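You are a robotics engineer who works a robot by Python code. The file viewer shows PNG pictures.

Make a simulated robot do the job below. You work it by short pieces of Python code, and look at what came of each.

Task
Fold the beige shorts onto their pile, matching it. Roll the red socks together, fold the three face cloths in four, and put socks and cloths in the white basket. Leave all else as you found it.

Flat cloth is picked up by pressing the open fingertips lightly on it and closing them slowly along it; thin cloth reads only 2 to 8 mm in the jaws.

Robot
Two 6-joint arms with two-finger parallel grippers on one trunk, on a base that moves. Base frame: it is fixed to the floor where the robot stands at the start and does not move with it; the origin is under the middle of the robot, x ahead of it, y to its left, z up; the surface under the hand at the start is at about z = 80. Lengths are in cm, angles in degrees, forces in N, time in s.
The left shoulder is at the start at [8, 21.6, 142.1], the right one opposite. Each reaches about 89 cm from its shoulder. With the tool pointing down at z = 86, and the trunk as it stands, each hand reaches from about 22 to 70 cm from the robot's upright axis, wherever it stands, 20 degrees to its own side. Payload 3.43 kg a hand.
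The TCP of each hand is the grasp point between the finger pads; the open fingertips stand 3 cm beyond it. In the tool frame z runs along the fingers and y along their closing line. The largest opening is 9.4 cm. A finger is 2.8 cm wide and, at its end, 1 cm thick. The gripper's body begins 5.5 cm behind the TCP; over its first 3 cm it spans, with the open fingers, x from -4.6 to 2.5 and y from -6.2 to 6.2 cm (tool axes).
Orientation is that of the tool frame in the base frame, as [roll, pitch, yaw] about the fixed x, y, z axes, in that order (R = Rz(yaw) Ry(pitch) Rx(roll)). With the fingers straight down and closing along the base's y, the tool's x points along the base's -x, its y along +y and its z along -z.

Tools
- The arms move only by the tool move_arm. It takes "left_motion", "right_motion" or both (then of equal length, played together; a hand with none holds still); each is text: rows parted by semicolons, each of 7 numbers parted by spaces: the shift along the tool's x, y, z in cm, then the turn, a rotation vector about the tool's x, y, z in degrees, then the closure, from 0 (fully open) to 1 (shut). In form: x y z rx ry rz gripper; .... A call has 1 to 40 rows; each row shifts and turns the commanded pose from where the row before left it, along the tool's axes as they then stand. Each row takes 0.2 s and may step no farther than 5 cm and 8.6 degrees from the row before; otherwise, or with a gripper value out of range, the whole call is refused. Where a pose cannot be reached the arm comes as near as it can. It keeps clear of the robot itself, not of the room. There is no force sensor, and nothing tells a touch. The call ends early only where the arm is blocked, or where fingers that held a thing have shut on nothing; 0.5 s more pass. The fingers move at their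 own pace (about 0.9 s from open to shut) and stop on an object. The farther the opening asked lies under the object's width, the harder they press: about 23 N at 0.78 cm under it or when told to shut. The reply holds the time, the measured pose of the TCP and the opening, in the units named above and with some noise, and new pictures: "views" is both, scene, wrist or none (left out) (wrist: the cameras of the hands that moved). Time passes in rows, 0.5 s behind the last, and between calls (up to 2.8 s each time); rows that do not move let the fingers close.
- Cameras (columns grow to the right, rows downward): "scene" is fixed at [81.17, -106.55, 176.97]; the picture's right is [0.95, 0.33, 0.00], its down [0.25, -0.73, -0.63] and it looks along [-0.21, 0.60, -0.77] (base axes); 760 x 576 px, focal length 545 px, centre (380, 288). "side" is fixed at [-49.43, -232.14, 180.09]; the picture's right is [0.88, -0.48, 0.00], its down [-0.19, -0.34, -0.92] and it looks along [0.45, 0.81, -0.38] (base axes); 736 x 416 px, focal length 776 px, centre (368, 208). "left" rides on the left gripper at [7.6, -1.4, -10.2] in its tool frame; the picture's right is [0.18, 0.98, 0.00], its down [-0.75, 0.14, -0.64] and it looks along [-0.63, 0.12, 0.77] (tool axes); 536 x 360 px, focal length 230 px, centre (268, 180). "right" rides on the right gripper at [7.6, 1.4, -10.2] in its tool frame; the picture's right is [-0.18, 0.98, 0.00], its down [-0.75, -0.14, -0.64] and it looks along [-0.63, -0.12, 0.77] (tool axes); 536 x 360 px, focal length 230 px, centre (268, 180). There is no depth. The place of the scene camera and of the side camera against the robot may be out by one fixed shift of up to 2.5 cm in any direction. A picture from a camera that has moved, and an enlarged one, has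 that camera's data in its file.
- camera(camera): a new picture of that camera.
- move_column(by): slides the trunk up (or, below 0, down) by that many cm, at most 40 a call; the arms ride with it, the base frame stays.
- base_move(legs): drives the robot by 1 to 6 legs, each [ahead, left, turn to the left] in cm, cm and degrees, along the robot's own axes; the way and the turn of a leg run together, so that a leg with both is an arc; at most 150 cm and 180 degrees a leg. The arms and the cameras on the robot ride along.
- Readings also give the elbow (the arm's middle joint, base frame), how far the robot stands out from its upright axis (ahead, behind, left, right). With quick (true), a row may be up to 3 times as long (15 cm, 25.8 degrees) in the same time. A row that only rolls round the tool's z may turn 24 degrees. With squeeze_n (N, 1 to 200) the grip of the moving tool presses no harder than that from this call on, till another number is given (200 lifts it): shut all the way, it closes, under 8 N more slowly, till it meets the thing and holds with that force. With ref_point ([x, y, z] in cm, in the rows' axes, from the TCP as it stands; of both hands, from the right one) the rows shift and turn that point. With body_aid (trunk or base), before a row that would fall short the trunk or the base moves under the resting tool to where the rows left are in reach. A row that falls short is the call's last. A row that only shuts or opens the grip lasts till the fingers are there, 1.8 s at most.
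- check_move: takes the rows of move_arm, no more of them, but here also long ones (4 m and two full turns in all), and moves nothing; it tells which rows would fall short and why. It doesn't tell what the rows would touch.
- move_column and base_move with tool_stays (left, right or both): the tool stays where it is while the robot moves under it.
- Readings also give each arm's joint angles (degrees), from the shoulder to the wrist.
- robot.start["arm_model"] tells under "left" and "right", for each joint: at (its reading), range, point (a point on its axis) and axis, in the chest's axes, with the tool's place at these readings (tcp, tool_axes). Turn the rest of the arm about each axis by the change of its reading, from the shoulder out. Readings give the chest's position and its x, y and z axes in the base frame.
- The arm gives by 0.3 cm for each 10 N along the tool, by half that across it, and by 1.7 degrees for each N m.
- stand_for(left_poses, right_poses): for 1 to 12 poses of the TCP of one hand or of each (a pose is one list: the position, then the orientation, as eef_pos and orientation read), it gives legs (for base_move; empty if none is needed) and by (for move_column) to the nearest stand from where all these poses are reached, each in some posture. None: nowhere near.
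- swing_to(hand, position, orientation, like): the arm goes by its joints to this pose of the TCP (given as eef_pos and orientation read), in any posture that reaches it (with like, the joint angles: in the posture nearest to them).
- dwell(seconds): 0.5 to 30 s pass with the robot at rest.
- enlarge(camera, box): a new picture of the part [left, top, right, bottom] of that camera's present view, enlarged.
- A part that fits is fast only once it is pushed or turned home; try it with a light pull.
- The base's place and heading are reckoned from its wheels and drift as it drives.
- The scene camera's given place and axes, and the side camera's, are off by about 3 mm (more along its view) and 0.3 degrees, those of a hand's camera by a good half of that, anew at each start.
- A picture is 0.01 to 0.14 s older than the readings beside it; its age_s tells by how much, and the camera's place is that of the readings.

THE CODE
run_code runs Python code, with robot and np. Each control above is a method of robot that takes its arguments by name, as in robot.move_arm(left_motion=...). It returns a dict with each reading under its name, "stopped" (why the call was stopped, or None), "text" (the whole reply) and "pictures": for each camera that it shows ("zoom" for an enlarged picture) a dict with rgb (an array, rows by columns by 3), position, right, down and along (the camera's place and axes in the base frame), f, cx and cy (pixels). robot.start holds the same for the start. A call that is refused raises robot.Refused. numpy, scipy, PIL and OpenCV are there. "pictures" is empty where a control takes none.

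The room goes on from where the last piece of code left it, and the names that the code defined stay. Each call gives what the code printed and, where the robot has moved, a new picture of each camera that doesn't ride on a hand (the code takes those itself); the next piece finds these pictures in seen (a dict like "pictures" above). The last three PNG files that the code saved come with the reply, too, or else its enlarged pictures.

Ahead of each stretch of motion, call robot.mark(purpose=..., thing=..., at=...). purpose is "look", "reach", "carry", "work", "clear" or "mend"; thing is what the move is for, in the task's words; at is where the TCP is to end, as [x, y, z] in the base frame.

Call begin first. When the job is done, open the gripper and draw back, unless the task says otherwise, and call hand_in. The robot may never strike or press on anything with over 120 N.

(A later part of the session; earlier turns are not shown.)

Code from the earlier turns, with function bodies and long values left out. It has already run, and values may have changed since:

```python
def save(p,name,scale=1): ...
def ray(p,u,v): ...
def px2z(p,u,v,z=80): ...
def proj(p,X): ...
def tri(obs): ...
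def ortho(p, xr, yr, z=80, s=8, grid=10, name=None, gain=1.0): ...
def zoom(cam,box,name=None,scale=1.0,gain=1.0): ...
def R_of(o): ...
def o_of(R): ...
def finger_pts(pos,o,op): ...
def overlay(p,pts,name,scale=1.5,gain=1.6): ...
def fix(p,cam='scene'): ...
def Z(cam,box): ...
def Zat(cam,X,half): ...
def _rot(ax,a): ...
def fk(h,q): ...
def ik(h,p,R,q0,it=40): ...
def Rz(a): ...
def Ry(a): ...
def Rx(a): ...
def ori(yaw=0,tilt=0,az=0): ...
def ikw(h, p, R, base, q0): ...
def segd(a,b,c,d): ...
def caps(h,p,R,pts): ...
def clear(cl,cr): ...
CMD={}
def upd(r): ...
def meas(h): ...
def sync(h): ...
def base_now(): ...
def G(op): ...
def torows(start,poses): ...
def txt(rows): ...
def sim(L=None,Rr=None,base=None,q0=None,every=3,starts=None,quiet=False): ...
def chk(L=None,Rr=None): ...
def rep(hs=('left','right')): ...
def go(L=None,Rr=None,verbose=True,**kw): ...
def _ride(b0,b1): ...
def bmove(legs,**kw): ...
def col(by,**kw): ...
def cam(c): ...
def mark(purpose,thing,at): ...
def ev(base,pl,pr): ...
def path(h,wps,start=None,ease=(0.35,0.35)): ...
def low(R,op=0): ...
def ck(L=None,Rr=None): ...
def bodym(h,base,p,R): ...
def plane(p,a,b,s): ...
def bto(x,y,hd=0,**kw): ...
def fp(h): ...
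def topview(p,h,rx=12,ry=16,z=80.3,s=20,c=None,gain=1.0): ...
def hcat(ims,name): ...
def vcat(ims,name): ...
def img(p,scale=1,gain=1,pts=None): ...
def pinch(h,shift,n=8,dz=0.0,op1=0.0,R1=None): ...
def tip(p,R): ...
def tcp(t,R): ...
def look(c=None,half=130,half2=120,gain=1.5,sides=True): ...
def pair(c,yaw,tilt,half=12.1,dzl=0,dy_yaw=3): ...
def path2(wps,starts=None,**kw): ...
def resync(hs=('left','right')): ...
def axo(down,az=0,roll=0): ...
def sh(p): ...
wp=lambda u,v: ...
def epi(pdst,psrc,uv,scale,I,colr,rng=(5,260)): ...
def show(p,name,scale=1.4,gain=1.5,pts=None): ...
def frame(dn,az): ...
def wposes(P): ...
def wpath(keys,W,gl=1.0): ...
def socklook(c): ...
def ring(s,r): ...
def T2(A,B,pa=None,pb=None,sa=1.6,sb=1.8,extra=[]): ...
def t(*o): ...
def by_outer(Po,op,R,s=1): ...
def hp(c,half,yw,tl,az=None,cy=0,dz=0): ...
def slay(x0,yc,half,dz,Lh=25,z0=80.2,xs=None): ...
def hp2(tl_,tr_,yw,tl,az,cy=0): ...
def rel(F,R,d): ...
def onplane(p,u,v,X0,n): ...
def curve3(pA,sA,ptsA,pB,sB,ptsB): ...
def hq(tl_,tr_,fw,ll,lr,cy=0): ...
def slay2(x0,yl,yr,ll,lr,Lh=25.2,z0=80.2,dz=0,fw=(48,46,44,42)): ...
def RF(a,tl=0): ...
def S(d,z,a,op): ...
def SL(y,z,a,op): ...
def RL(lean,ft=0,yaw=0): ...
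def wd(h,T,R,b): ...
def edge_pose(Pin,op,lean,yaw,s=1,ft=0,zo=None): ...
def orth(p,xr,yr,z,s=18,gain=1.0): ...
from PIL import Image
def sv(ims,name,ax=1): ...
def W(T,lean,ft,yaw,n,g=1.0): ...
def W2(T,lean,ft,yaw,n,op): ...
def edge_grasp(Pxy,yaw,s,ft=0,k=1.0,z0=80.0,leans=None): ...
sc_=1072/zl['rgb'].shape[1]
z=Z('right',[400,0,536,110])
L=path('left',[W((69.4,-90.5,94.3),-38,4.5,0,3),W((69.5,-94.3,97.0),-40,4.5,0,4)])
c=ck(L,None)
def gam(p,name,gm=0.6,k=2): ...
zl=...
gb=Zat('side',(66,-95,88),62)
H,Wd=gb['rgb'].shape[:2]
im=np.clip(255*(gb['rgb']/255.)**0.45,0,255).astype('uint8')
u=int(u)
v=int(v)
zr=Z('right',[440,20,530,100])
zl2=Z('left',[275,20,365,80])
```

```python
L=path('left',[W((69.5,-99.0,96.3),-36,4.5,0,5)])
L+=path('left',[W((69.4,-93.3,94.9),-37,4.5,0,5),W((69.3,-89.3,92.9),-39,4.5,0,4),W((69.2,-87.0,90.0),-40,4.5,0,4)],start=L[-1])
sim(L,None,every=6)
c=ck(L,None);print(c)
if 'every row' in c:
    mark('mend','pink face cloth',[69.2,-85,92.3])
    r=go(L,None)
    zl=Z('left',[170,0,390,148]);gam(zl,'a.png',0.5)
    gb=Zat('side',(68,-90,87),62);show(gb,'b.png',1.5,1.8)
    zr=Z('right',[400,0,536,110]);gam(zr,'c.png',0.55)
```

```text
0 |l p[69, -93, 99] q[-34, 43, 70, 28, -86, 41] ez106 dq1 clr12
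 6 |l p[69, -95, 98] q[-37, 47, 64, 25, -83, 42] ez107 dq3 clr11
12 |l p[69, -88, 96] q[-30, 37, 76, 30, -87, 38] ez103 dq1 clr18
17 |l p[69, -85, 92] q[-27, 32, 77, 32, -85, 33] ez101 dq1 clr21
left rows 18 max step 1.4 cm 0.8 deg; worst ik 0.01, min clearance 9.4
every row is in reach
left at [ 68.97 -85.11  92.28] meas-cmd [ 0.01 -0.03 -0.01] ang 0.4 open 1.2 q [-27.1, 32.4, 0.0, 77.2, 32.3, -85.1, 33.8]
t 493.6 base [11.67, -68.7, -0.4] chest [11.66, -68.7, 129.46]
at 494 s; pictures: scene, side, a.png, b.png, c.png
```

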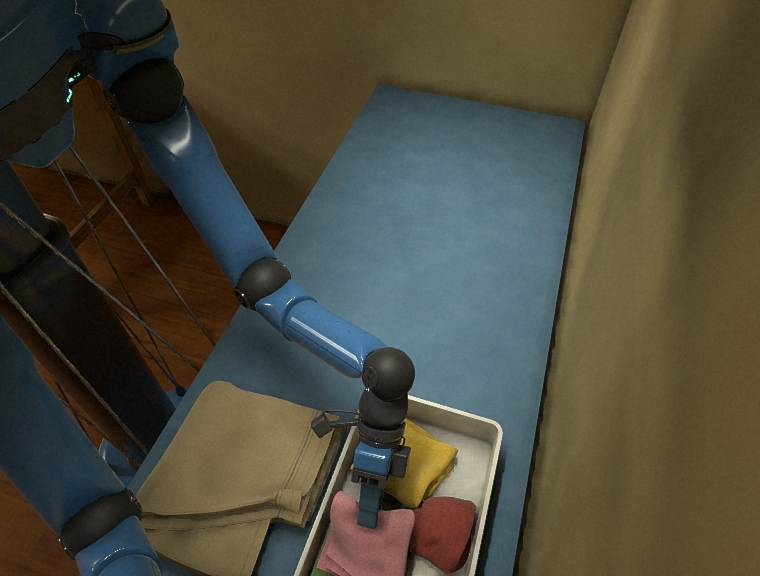

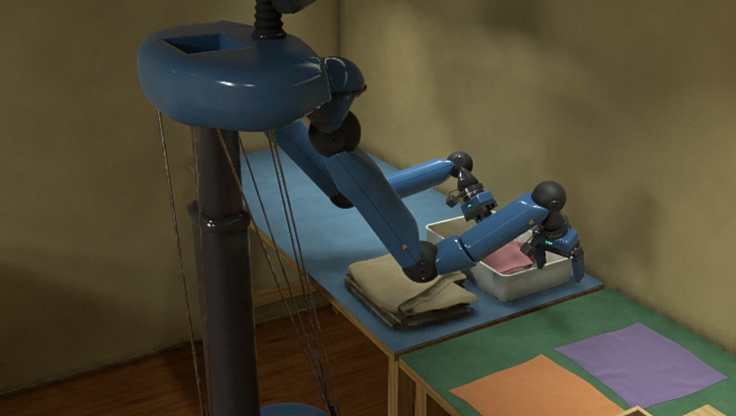

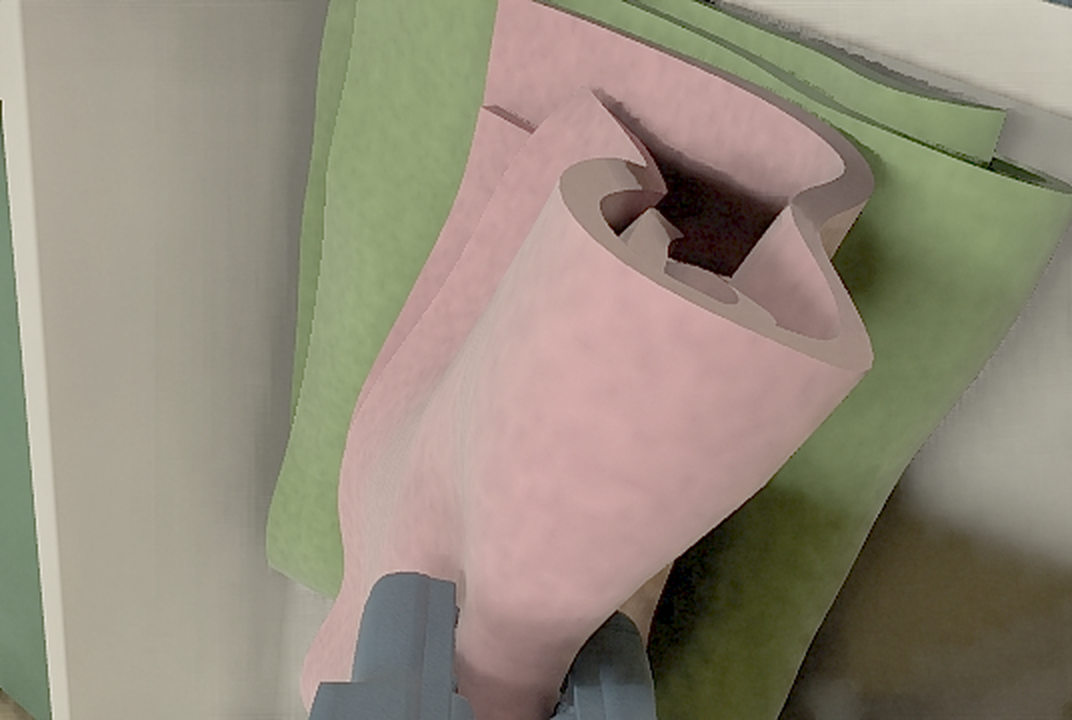

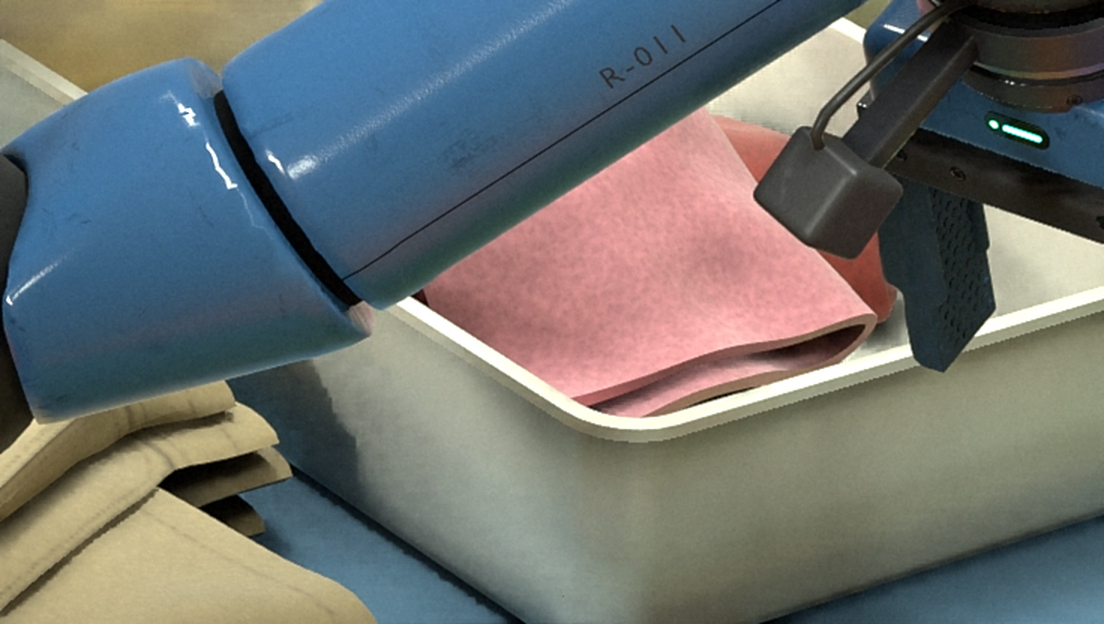

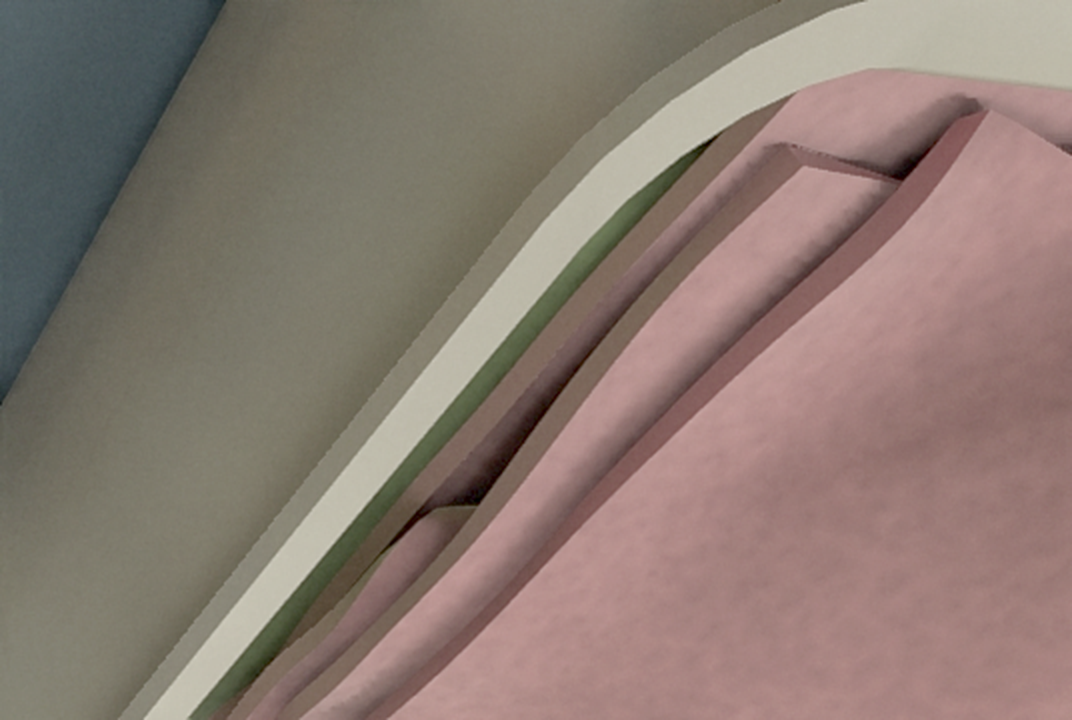

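```python
p,R,g=CMD['left']
L=[(p-R[:,1]*(o-1.3)/2,R,G(o)) for o in (1.6,2.0,2.4,2.7)]
c=ck(L,None);print(c)
if 'every row' in c:
    r=go(L,None)
    zl=Z('left',[170,0,390,148]);gam(zl,'a.png',0.5)
    gb=Zat('side',(68,-90,87),62);show(gb,'b.png',1.5,1.8)
    zr=Z('right',[400,0,536,110]);gam(zr,'c.png',0.55)
```

```text
every row is in reach
left at [ 69.   -85.67  92.74] meas-cmd [ 0.04 -0.06 -0.  ] ang 0.4 open 2.72 q [-27.6, 33.0, 0.0, 76.9, 32.2, -85.0, 34.3]
t 494.8 base [11.67, -68.7, -0.4] chest [11.66, -68.7, 129.46]
at 496 s; pictures: scene, side, a.png, b.png, c.png
```

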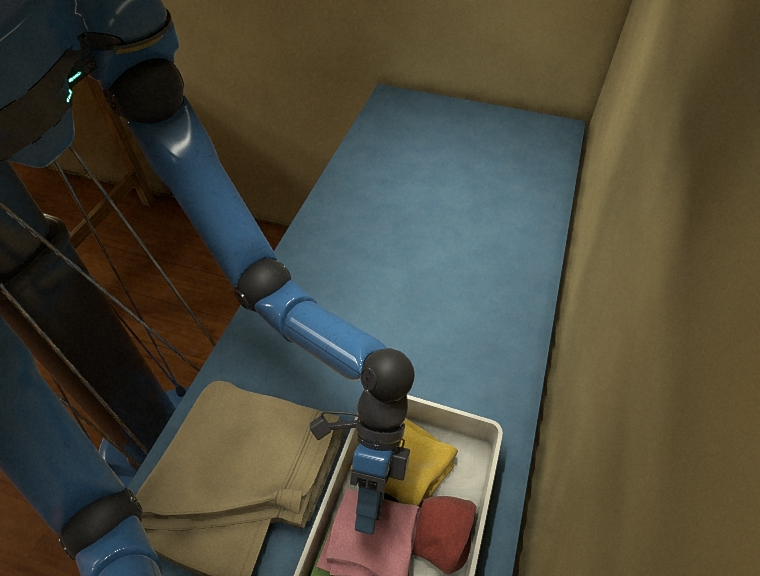

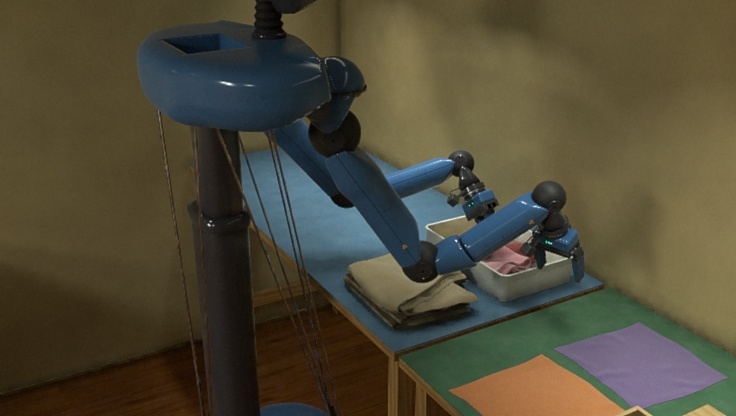

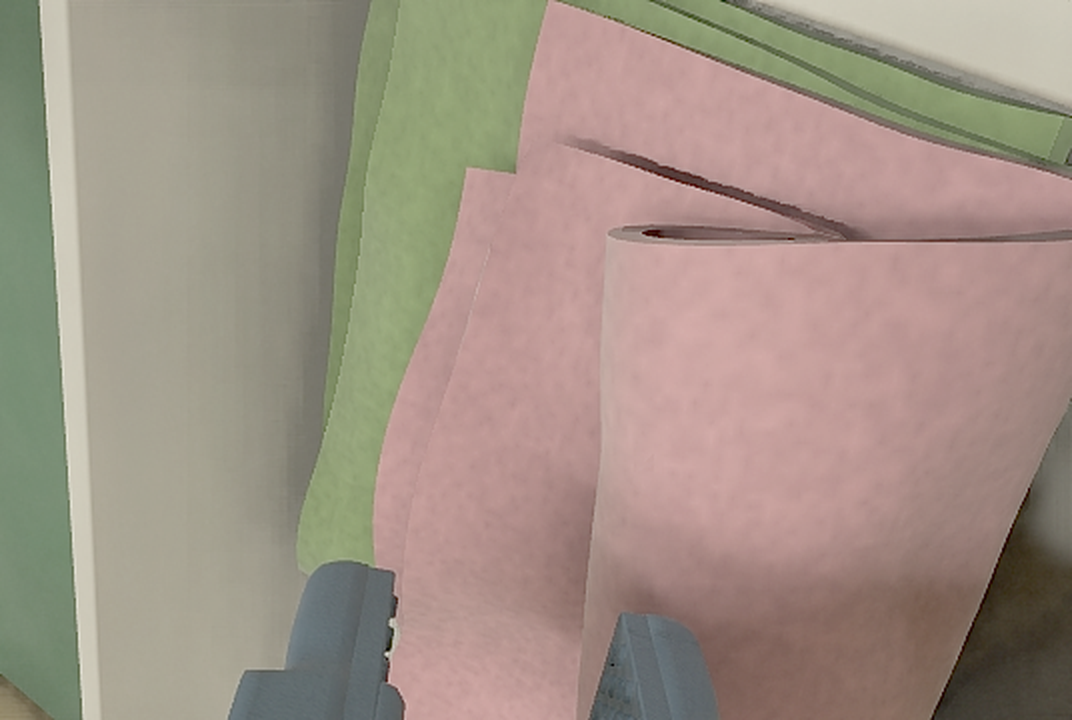

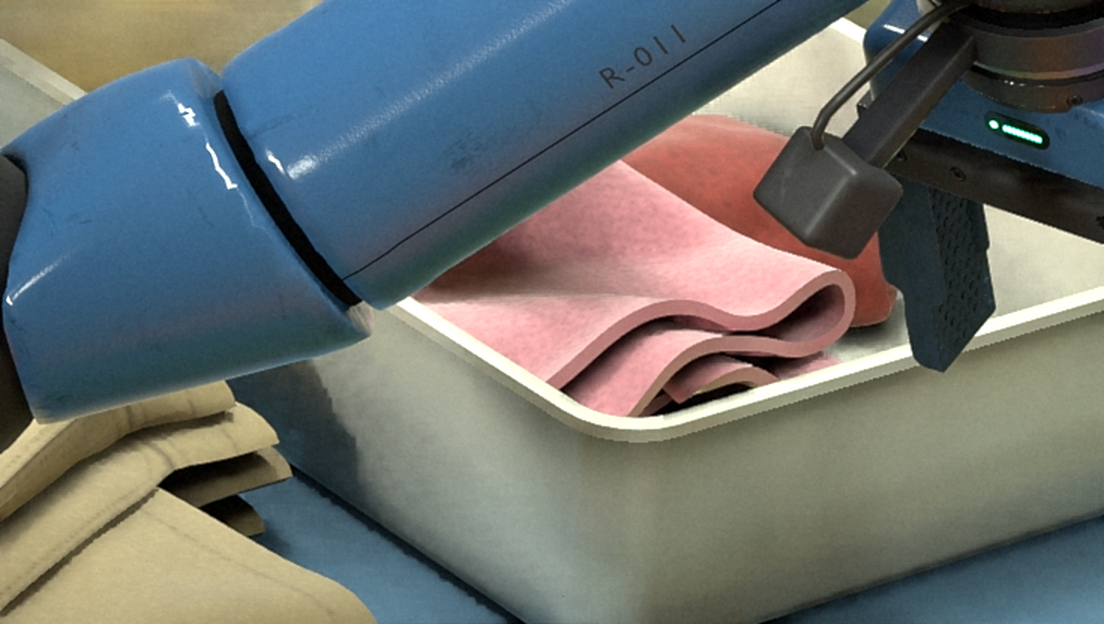

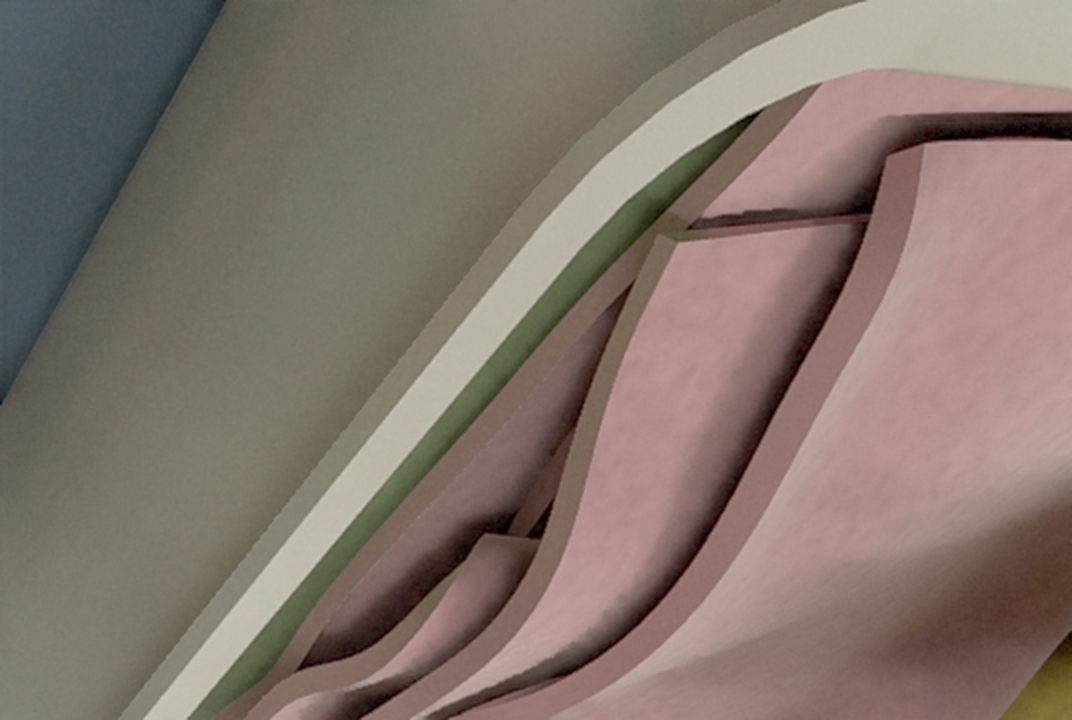

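```python
ga2=Zat('scene',(70,-86,85),80);show(ga2,'a.png',1.4,1.4)
pl_=cam('left');show(pl_,'b.png',2,1.2)
gb=Zat('side',(70,-92,85),62);H,Wd=gb['rgb'].shape[:2]
im=np.clip(255*(gb['rgb']/255.)**0.55,0,255).astype('uint8')
Image.fromarray(im[60:260,230:560]).resize((1320,800),Image.LANCZOS).save('c.png')
```

```text
at 496 s; pictures: a.png, b.png, c.png
```

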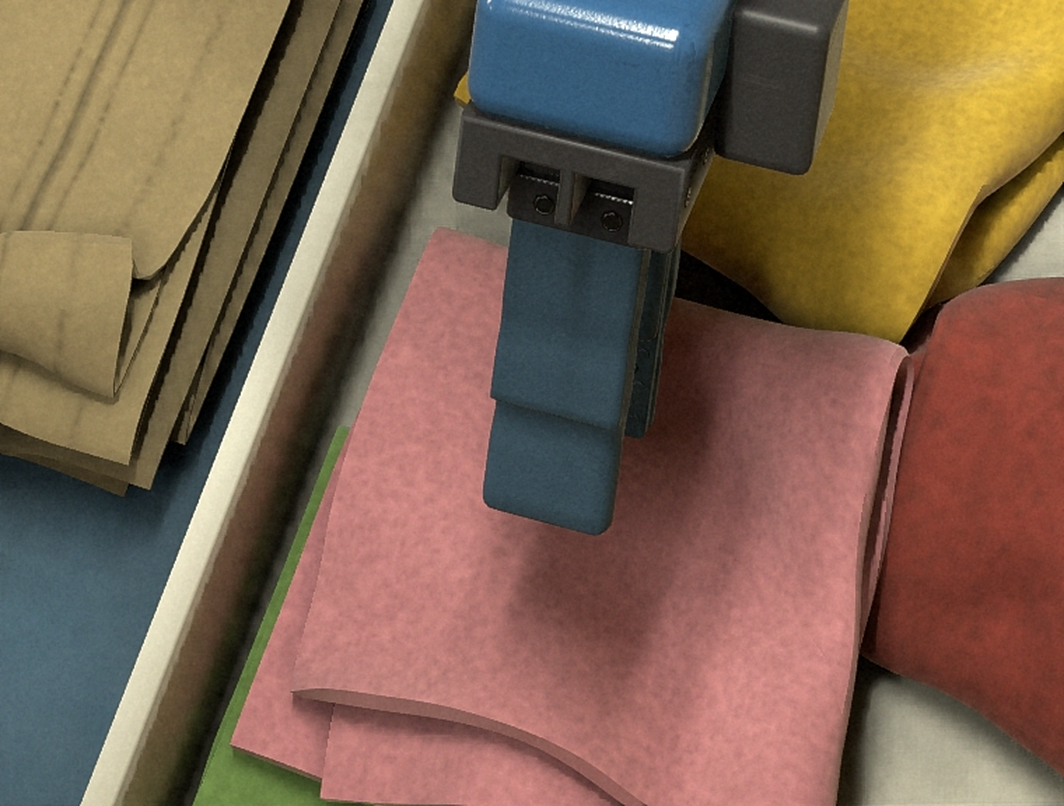

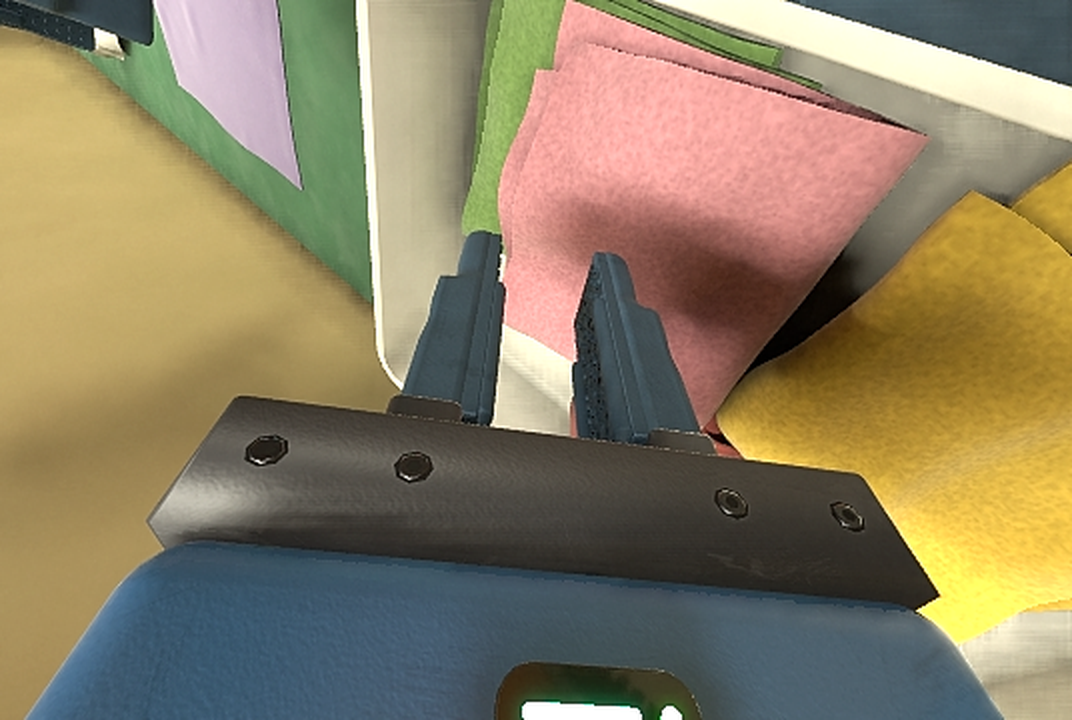

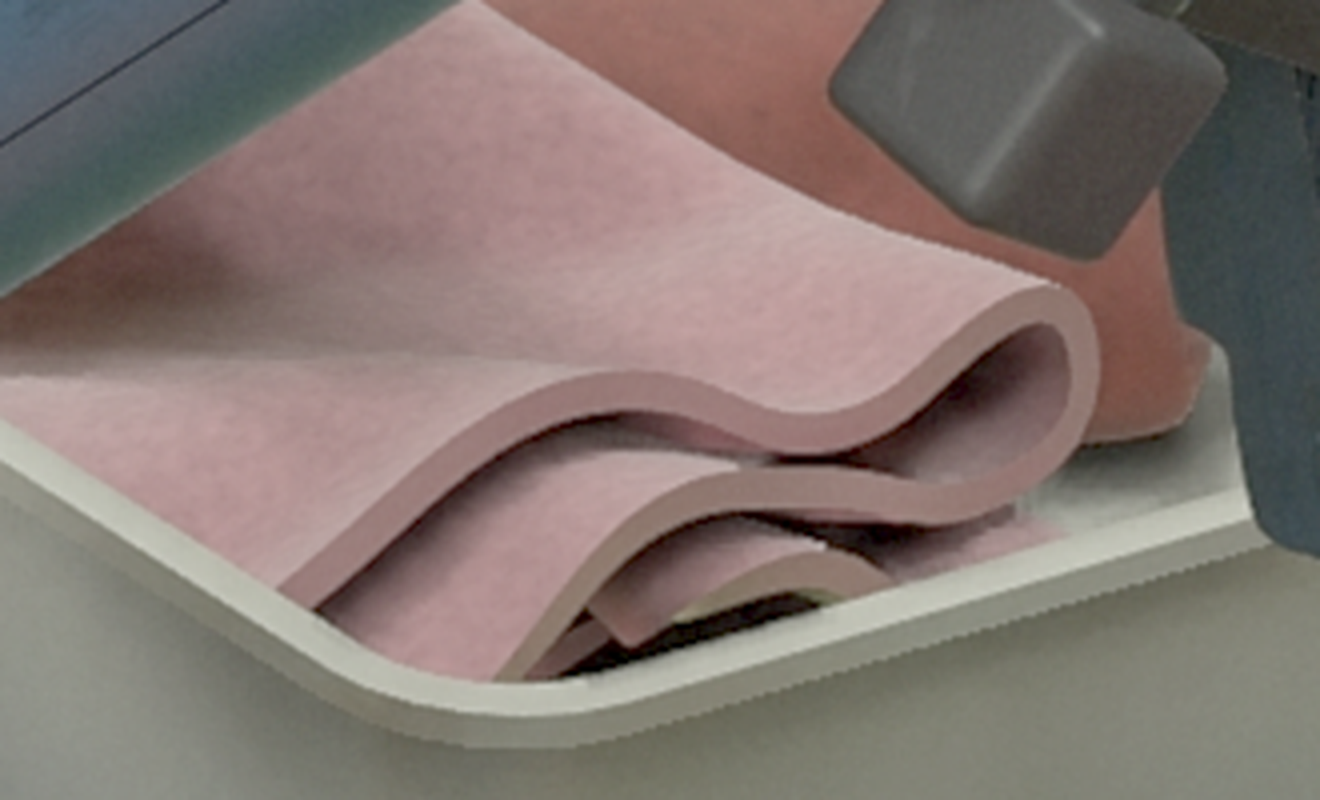

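```python
zr=Z('right',[420,35,510,125]);gam(zr,'a.png',0.45)
zr2=Z('right',[380,0,536,160]);gam(zr2,'b.png',0.5)
print(zr['position'],zr['rgb'].shape,zr2['rgb'].shape)
print('kink',t((sh(gb),1,230+630/4,60+645/4),(Z('right',[400,0,536,110]),2,485,535)))
print('ridge top',[np.round(onplane(sh(gb),230+640/4,60+372/4,np.array([0,y,0.]),np.array([0,1.,0])),1).tolist() for y in (-92,-93,-94)])
print('far loop',[np.round(onplane(sh(gb),230+1050/4,60+285/4,np.array([0,y,0.]),np.array([0,1.,0])),1).tolist() for y in (-93,-94,-95)])
```

```text
[  56.14 -114.46  102.44] (360, 536, 3) (360, 536, 3)
kink (array([ 69.26, -94.26,  84.51]), array([0.02, 0.02]))
ridge top [[71.0, -92.0, 86.4], [70.2, -93.0, 87.1], [69.3, -94.0, 87.7]]
far loop [[76.0, -93.0, 86.8], [75.1, -94.0, 87.4], [74.2, -95.0, 88.1]]
at 496 s; pictures: a.png, b.png
```

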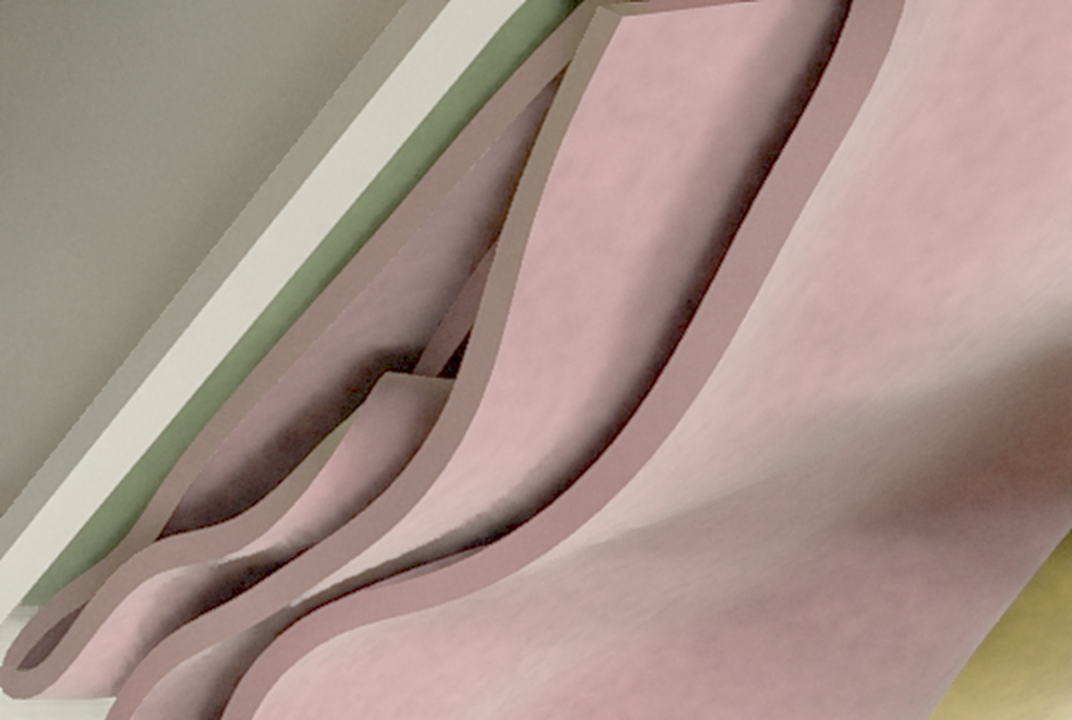

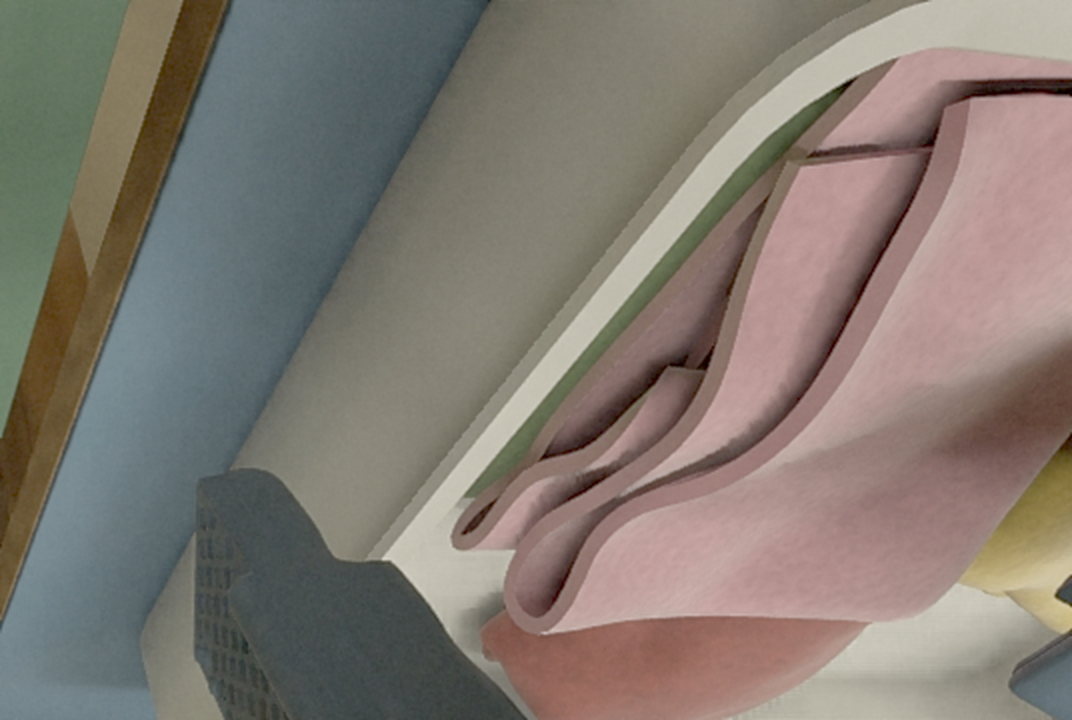

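```python
for nm,(u,v) in {'band a':(428,368),'band b':(492,250),'far tube':(5,675),'bottom edge mid':(360,285),'second corner':(610,10),'kink':(388,375),'wave':(180,565)}.items():
    print(nm,[np.round(px2z(zr,u/2,v/2,z_),1).tolist() for z_ in (83.2,83.8,84.5,85.3)])
for nm,(u,v) in {'band a':(595,632),'band b':(545,668)}.items():
    print(nm,[np.round(px2z(sh(gb),230+u/4,60+v/4,z_),1).tolist() for z_ in (83.2,83.8,84.5,85.3)])
z=Z('right',[455,50,500,95]);gam(z,'a.png',0.35)
z=Z('left',[230,0,480,168]);gam(z,'b.png',0.6)
```

```text
band a [[70.1, -92.3, 83.2], [69.7, -93.0, 83.8], [69.2, -93.8, 84.5], [68.6, -94.7, 85.3]]
band b [[68.4, -92.9, 83.2], [68.0, -93.5, 83.8], [67.6, -94.3, 84.5], [67.1, -95.2, 85.3]]
far tube [[75.8, -94.5, 83.2], [75.2, -95.2, 83.8], [74.5, -95.9, 84.5], [73.7, -96.7, 85.3]]
bottom edge mid [[69.0, -94.2, 83.2], [68.6, -94.8, 83.8], [68.1, -95.6, 84.5], [67.6, -96.4, 85.3]]
second corner [[65.6, -94.0, 83.2], [65.3, -94.7, 83.8], [65.0, -95.4, 84.5], [64.6, -96.3, 85.3]]
kink [[70.2, -92.7, 83.2], [69.8, -93.4, 83.8], [69.3, -94.2, 84.5], [68.7, -95.1, 85.3]]
wave [[73.5, -93.3, 83.2], [73.0, -93.9, 83.8], [72.4, -94.7, 84.5], [71.6, -95.6, 85.3]]
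band a [[70.8, -91.9, 83.2], [70.0, -92.8, 83.8], [69.1, -93.8, 84.5], [68.1, -95.0, 85.3]]
band b [[69.7, -92.3, 83.2], [69.0, -93.2, 83.8], [68.1, -94.3, 84.5], [67.1, -95.5, 85.3]]
at 496 s; pictures: a.png, b.png
```

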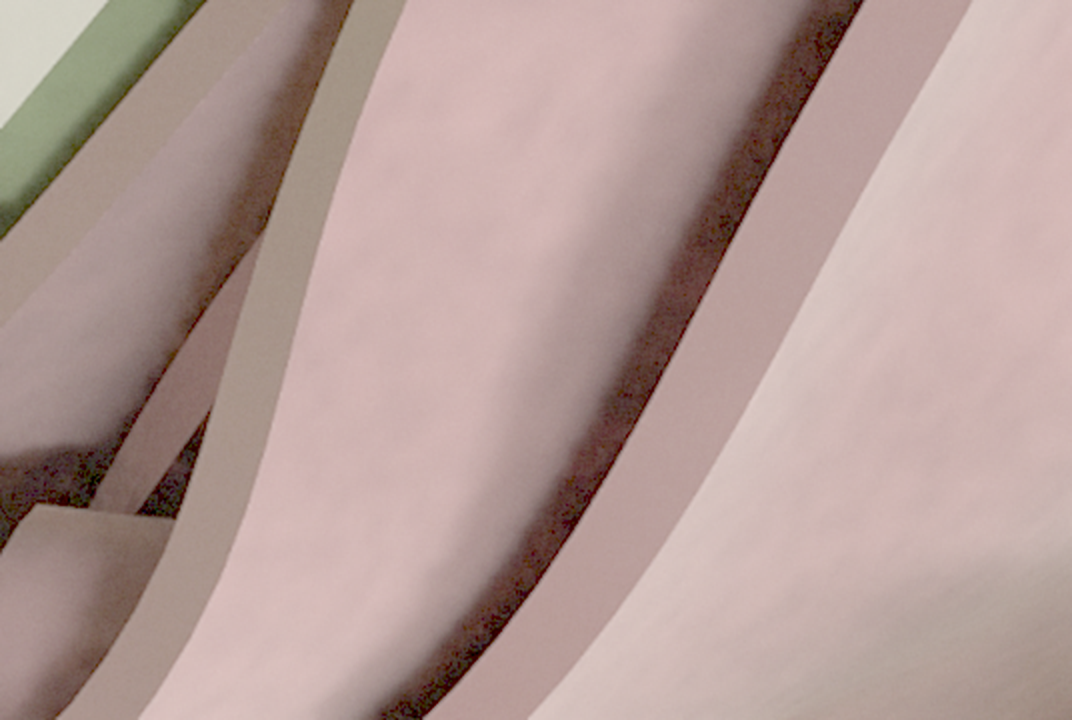

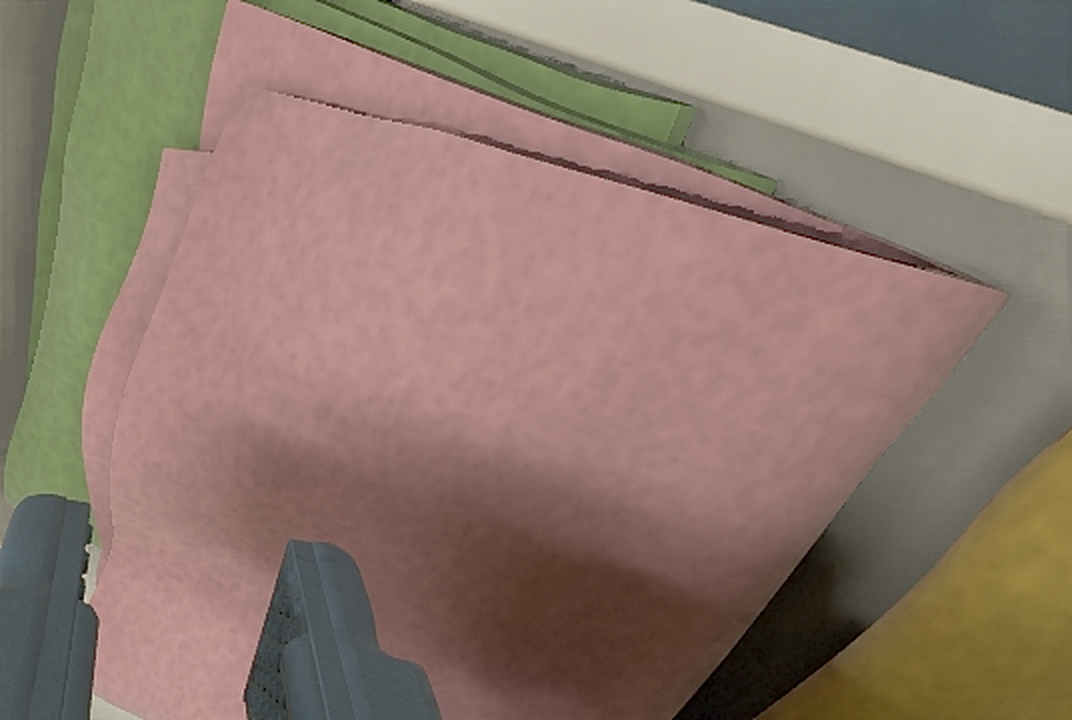

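```python
mark('clear','pink face cloth',[69,-85.7,103])
r=col(10.5)
RLf=ori(0,20,0);RRf=Rz(8)@ori(0,22,0)
L=path('left',[(np.array([58,-52,105.]),RLf,0.0,13)])
Rr=path('right',[(np.array([57,-110,106.]),RRf,0.0,13)])
sim(L,Rr,every=4)
c=ck(L,Rr);print(c)
ga2=Zat('scene',(72,-84,83),130);show(ga2,'a.png',1.4,1.1)
pr=cam('right');pl_=cam('left');hcat([img(pr,1.5,1.1),img(pl_,1.5,1.0)],'c.png')
```

```text
left at [ 68.95 -85.71 103.18] meas-cmd [0. 0. 0.] ang 0.0 open 2.72 q [-27.6, 32.9, 0.0, 77.0, 32.2, -85.0, 34.3]
right at [  67.05 -112.99  106.23] meas-cmd [0. 0. 0.] ang 0.0 open 9.04 q [31.2, 26.6, 0.0, 100.2, 17.2, -110.7, -39.2]
t 497.7 base [11.66, -68.69, -0.4] chest [11.67, -68.71, 139.91]
 0 |l p[69, -84, 103] q[-28, 32, 80, 29, -88, 35] ez111 dq3 |r p[67, -113, 106] q[31, 26, 101, 17, -111, -39] ez109 dq1 clr21
 4 |l p[65, -74, 104] q[-23, 22, 102, 18, -103, 32] ez108 dq6 |r p[64, -112, 106] q[32, 21, 109, 17, -113, -36] ez108 dq2 clr27
 8 |l p[61, -61, 105] q[-14, 11, 121, 9, -114, 20] ez105 dq4 |r p[60, -111, 106] q[33, 16, 117, 17, -115, -35] ez106 dq2 ERR0.7 clr30
 9 |l p[60, -58, 105] q[-11, 9, 124, 6, -115, 16] ez105 dq4 ERR0.4 |r p[59, -111, 106] q[34, 15, 119, 17, -115, -34] ez106 dq2 ERR1.0 clr30
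10 |l p[59, -55, 105] q[-10, 8, 127, 3, -115, 12] ez104 dq4 ERR0.9 |r p[58, -110, 106] q[34, 14, 121, 17, -115, -34] ez106 dq2 ERR1.3 clr30
11 |l p[58, -53, 105] q[-8, 6, 129, 0, -115, 9] ez104 dq3 ERR1.0 |r p[57, -110, 106] q[34, 13, 122, 17, -115, -33] ez105 dq1 ERR1.5 clr30
12 |l p[58, -52, 105] q[-8, 5, 131, -3, -115, 7] ez104 dq3 ERR0.6 |r p[57, -110, 106] q[34, 12, 123, 17, -115, -33] ez105 dq1 ERR1.6 clr30
left rows 13 max step 3.6 cm 3.3 deg; right rows 13 max step 1.1 cm 0.6 deg; worst ik 1.59, min clearance 21.1
left hand would fall short: row 11 (row 11: joint 5 at its end (1 is at the shoulder); short by 0.9 cm and 1.0 degrees; another posture of the arm reaches the last pose; with body_aid the robot looks for a place from which the rows are in reach)
right hand wou
at 498 s; pictures: scene, side, a.png, c.png
```

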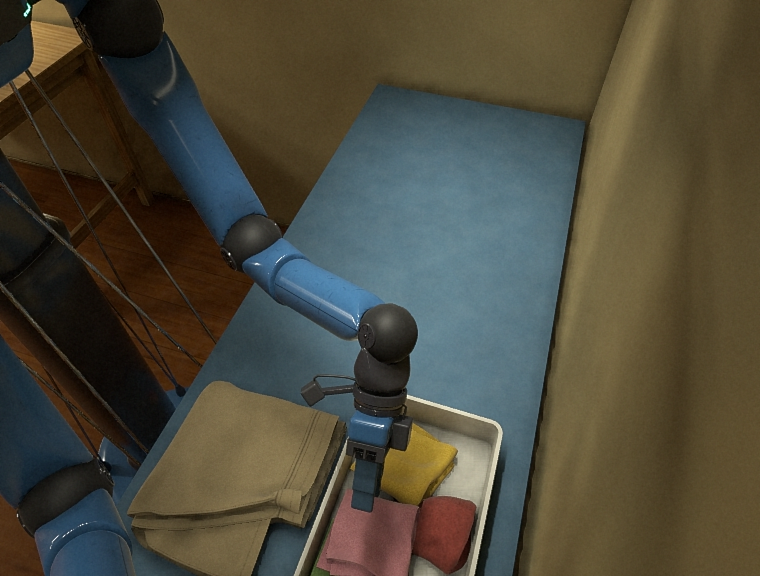

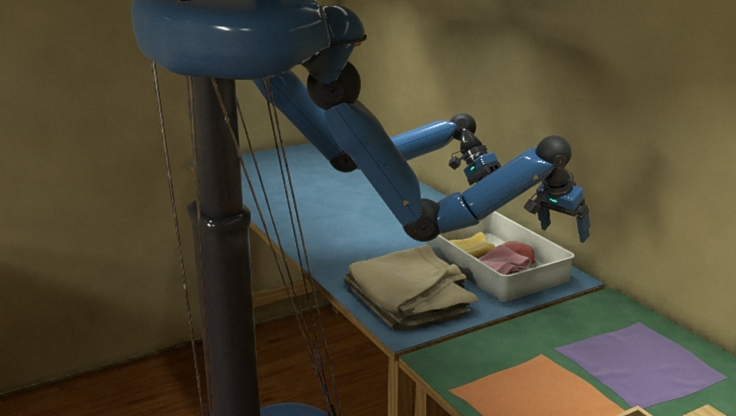

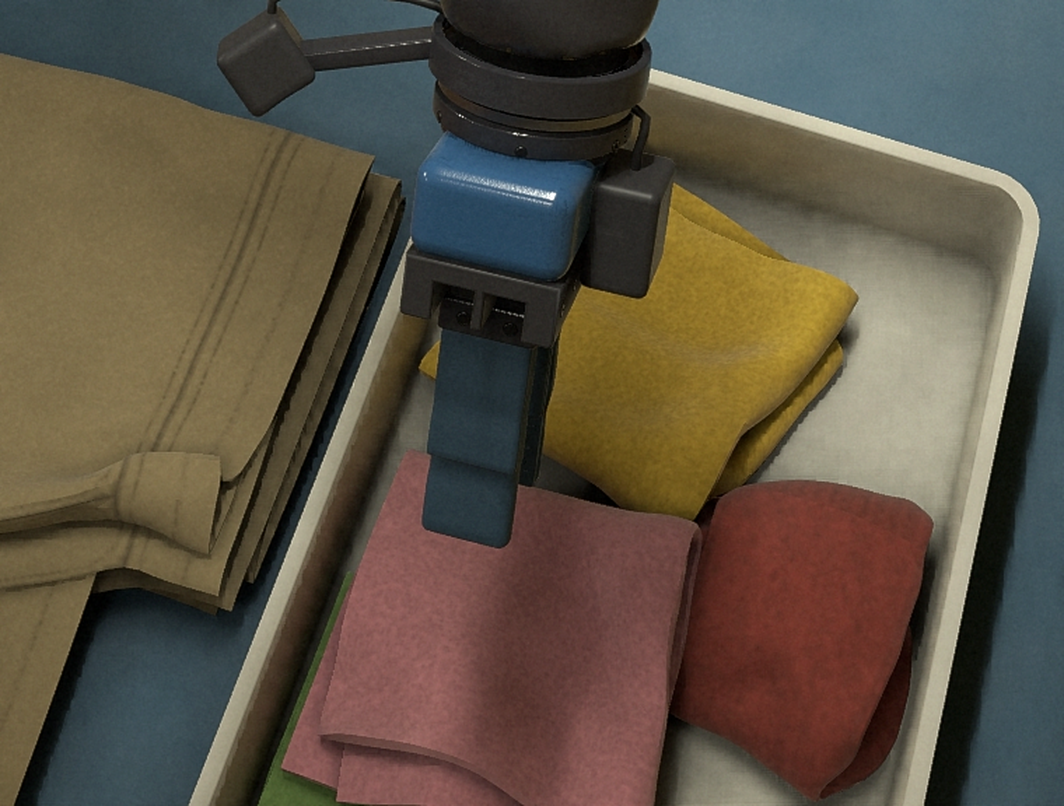

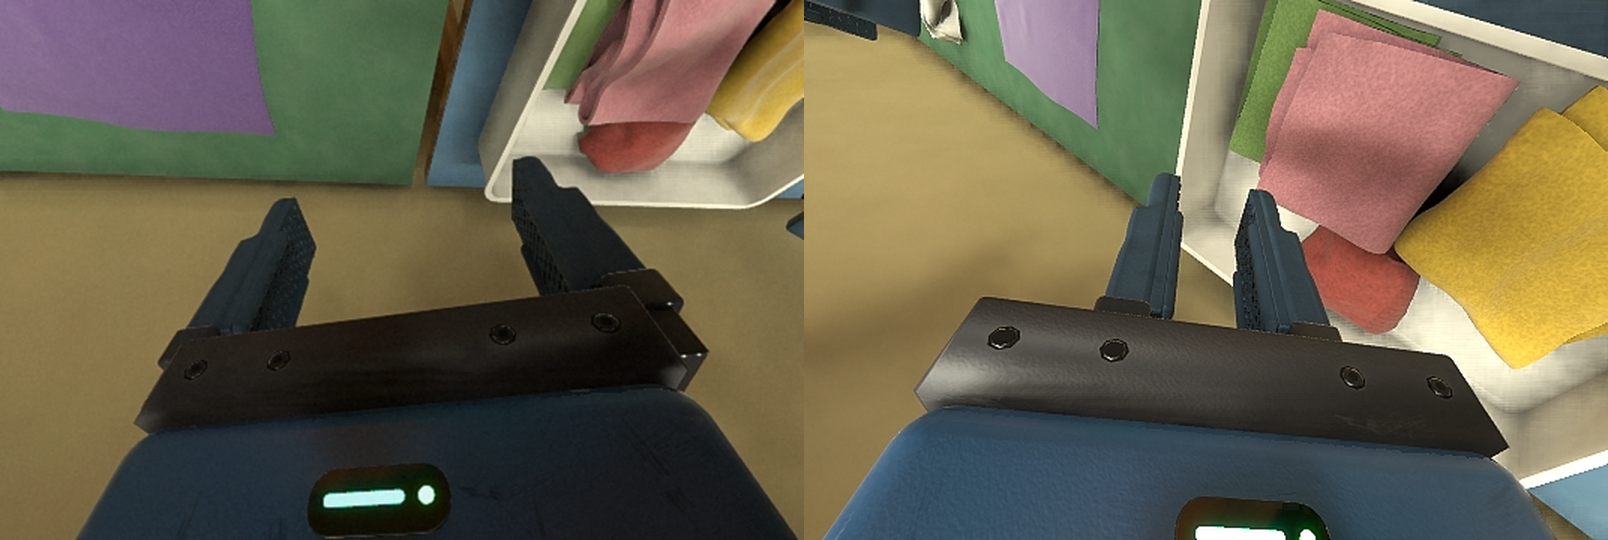

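```python
RLf=ori(0,24,0)
L=path('left',[(np.array([59,-50,104.]),RLf,0.0,13)])
c=ck(L,None);print(c)
if 'every row' in c:
    mark('clear','pink face cloth',[59,-50,104])
    r=go(L,None)
    ga2=Zat('scene',(58,-84,83),215);show(ga2,'a.png',1.6,1.2)
    gb=Zat('side',(74,-84,85),70);show(gb,'b.png',1.6,1.4)
    gc=Zat('side',(46,-84,84),80);show(gc,'c.png',1.6,1.4)
```

```text
every row is in reach
left at [ 58.95 -49.91 104.08] meas-cmd [-0.05  0.09  0.08] ang 0.2 open 9.39 q [-4.8, 2.3, 0.0, 130.7, -2.4, -109.0, 4.1]
t 500.8 base [11.66, -68.7, -0.4] chest [11.65, -68.69, 139.91]
at 501 s; pictures: scene, side, a.png, b.png, c.png
```

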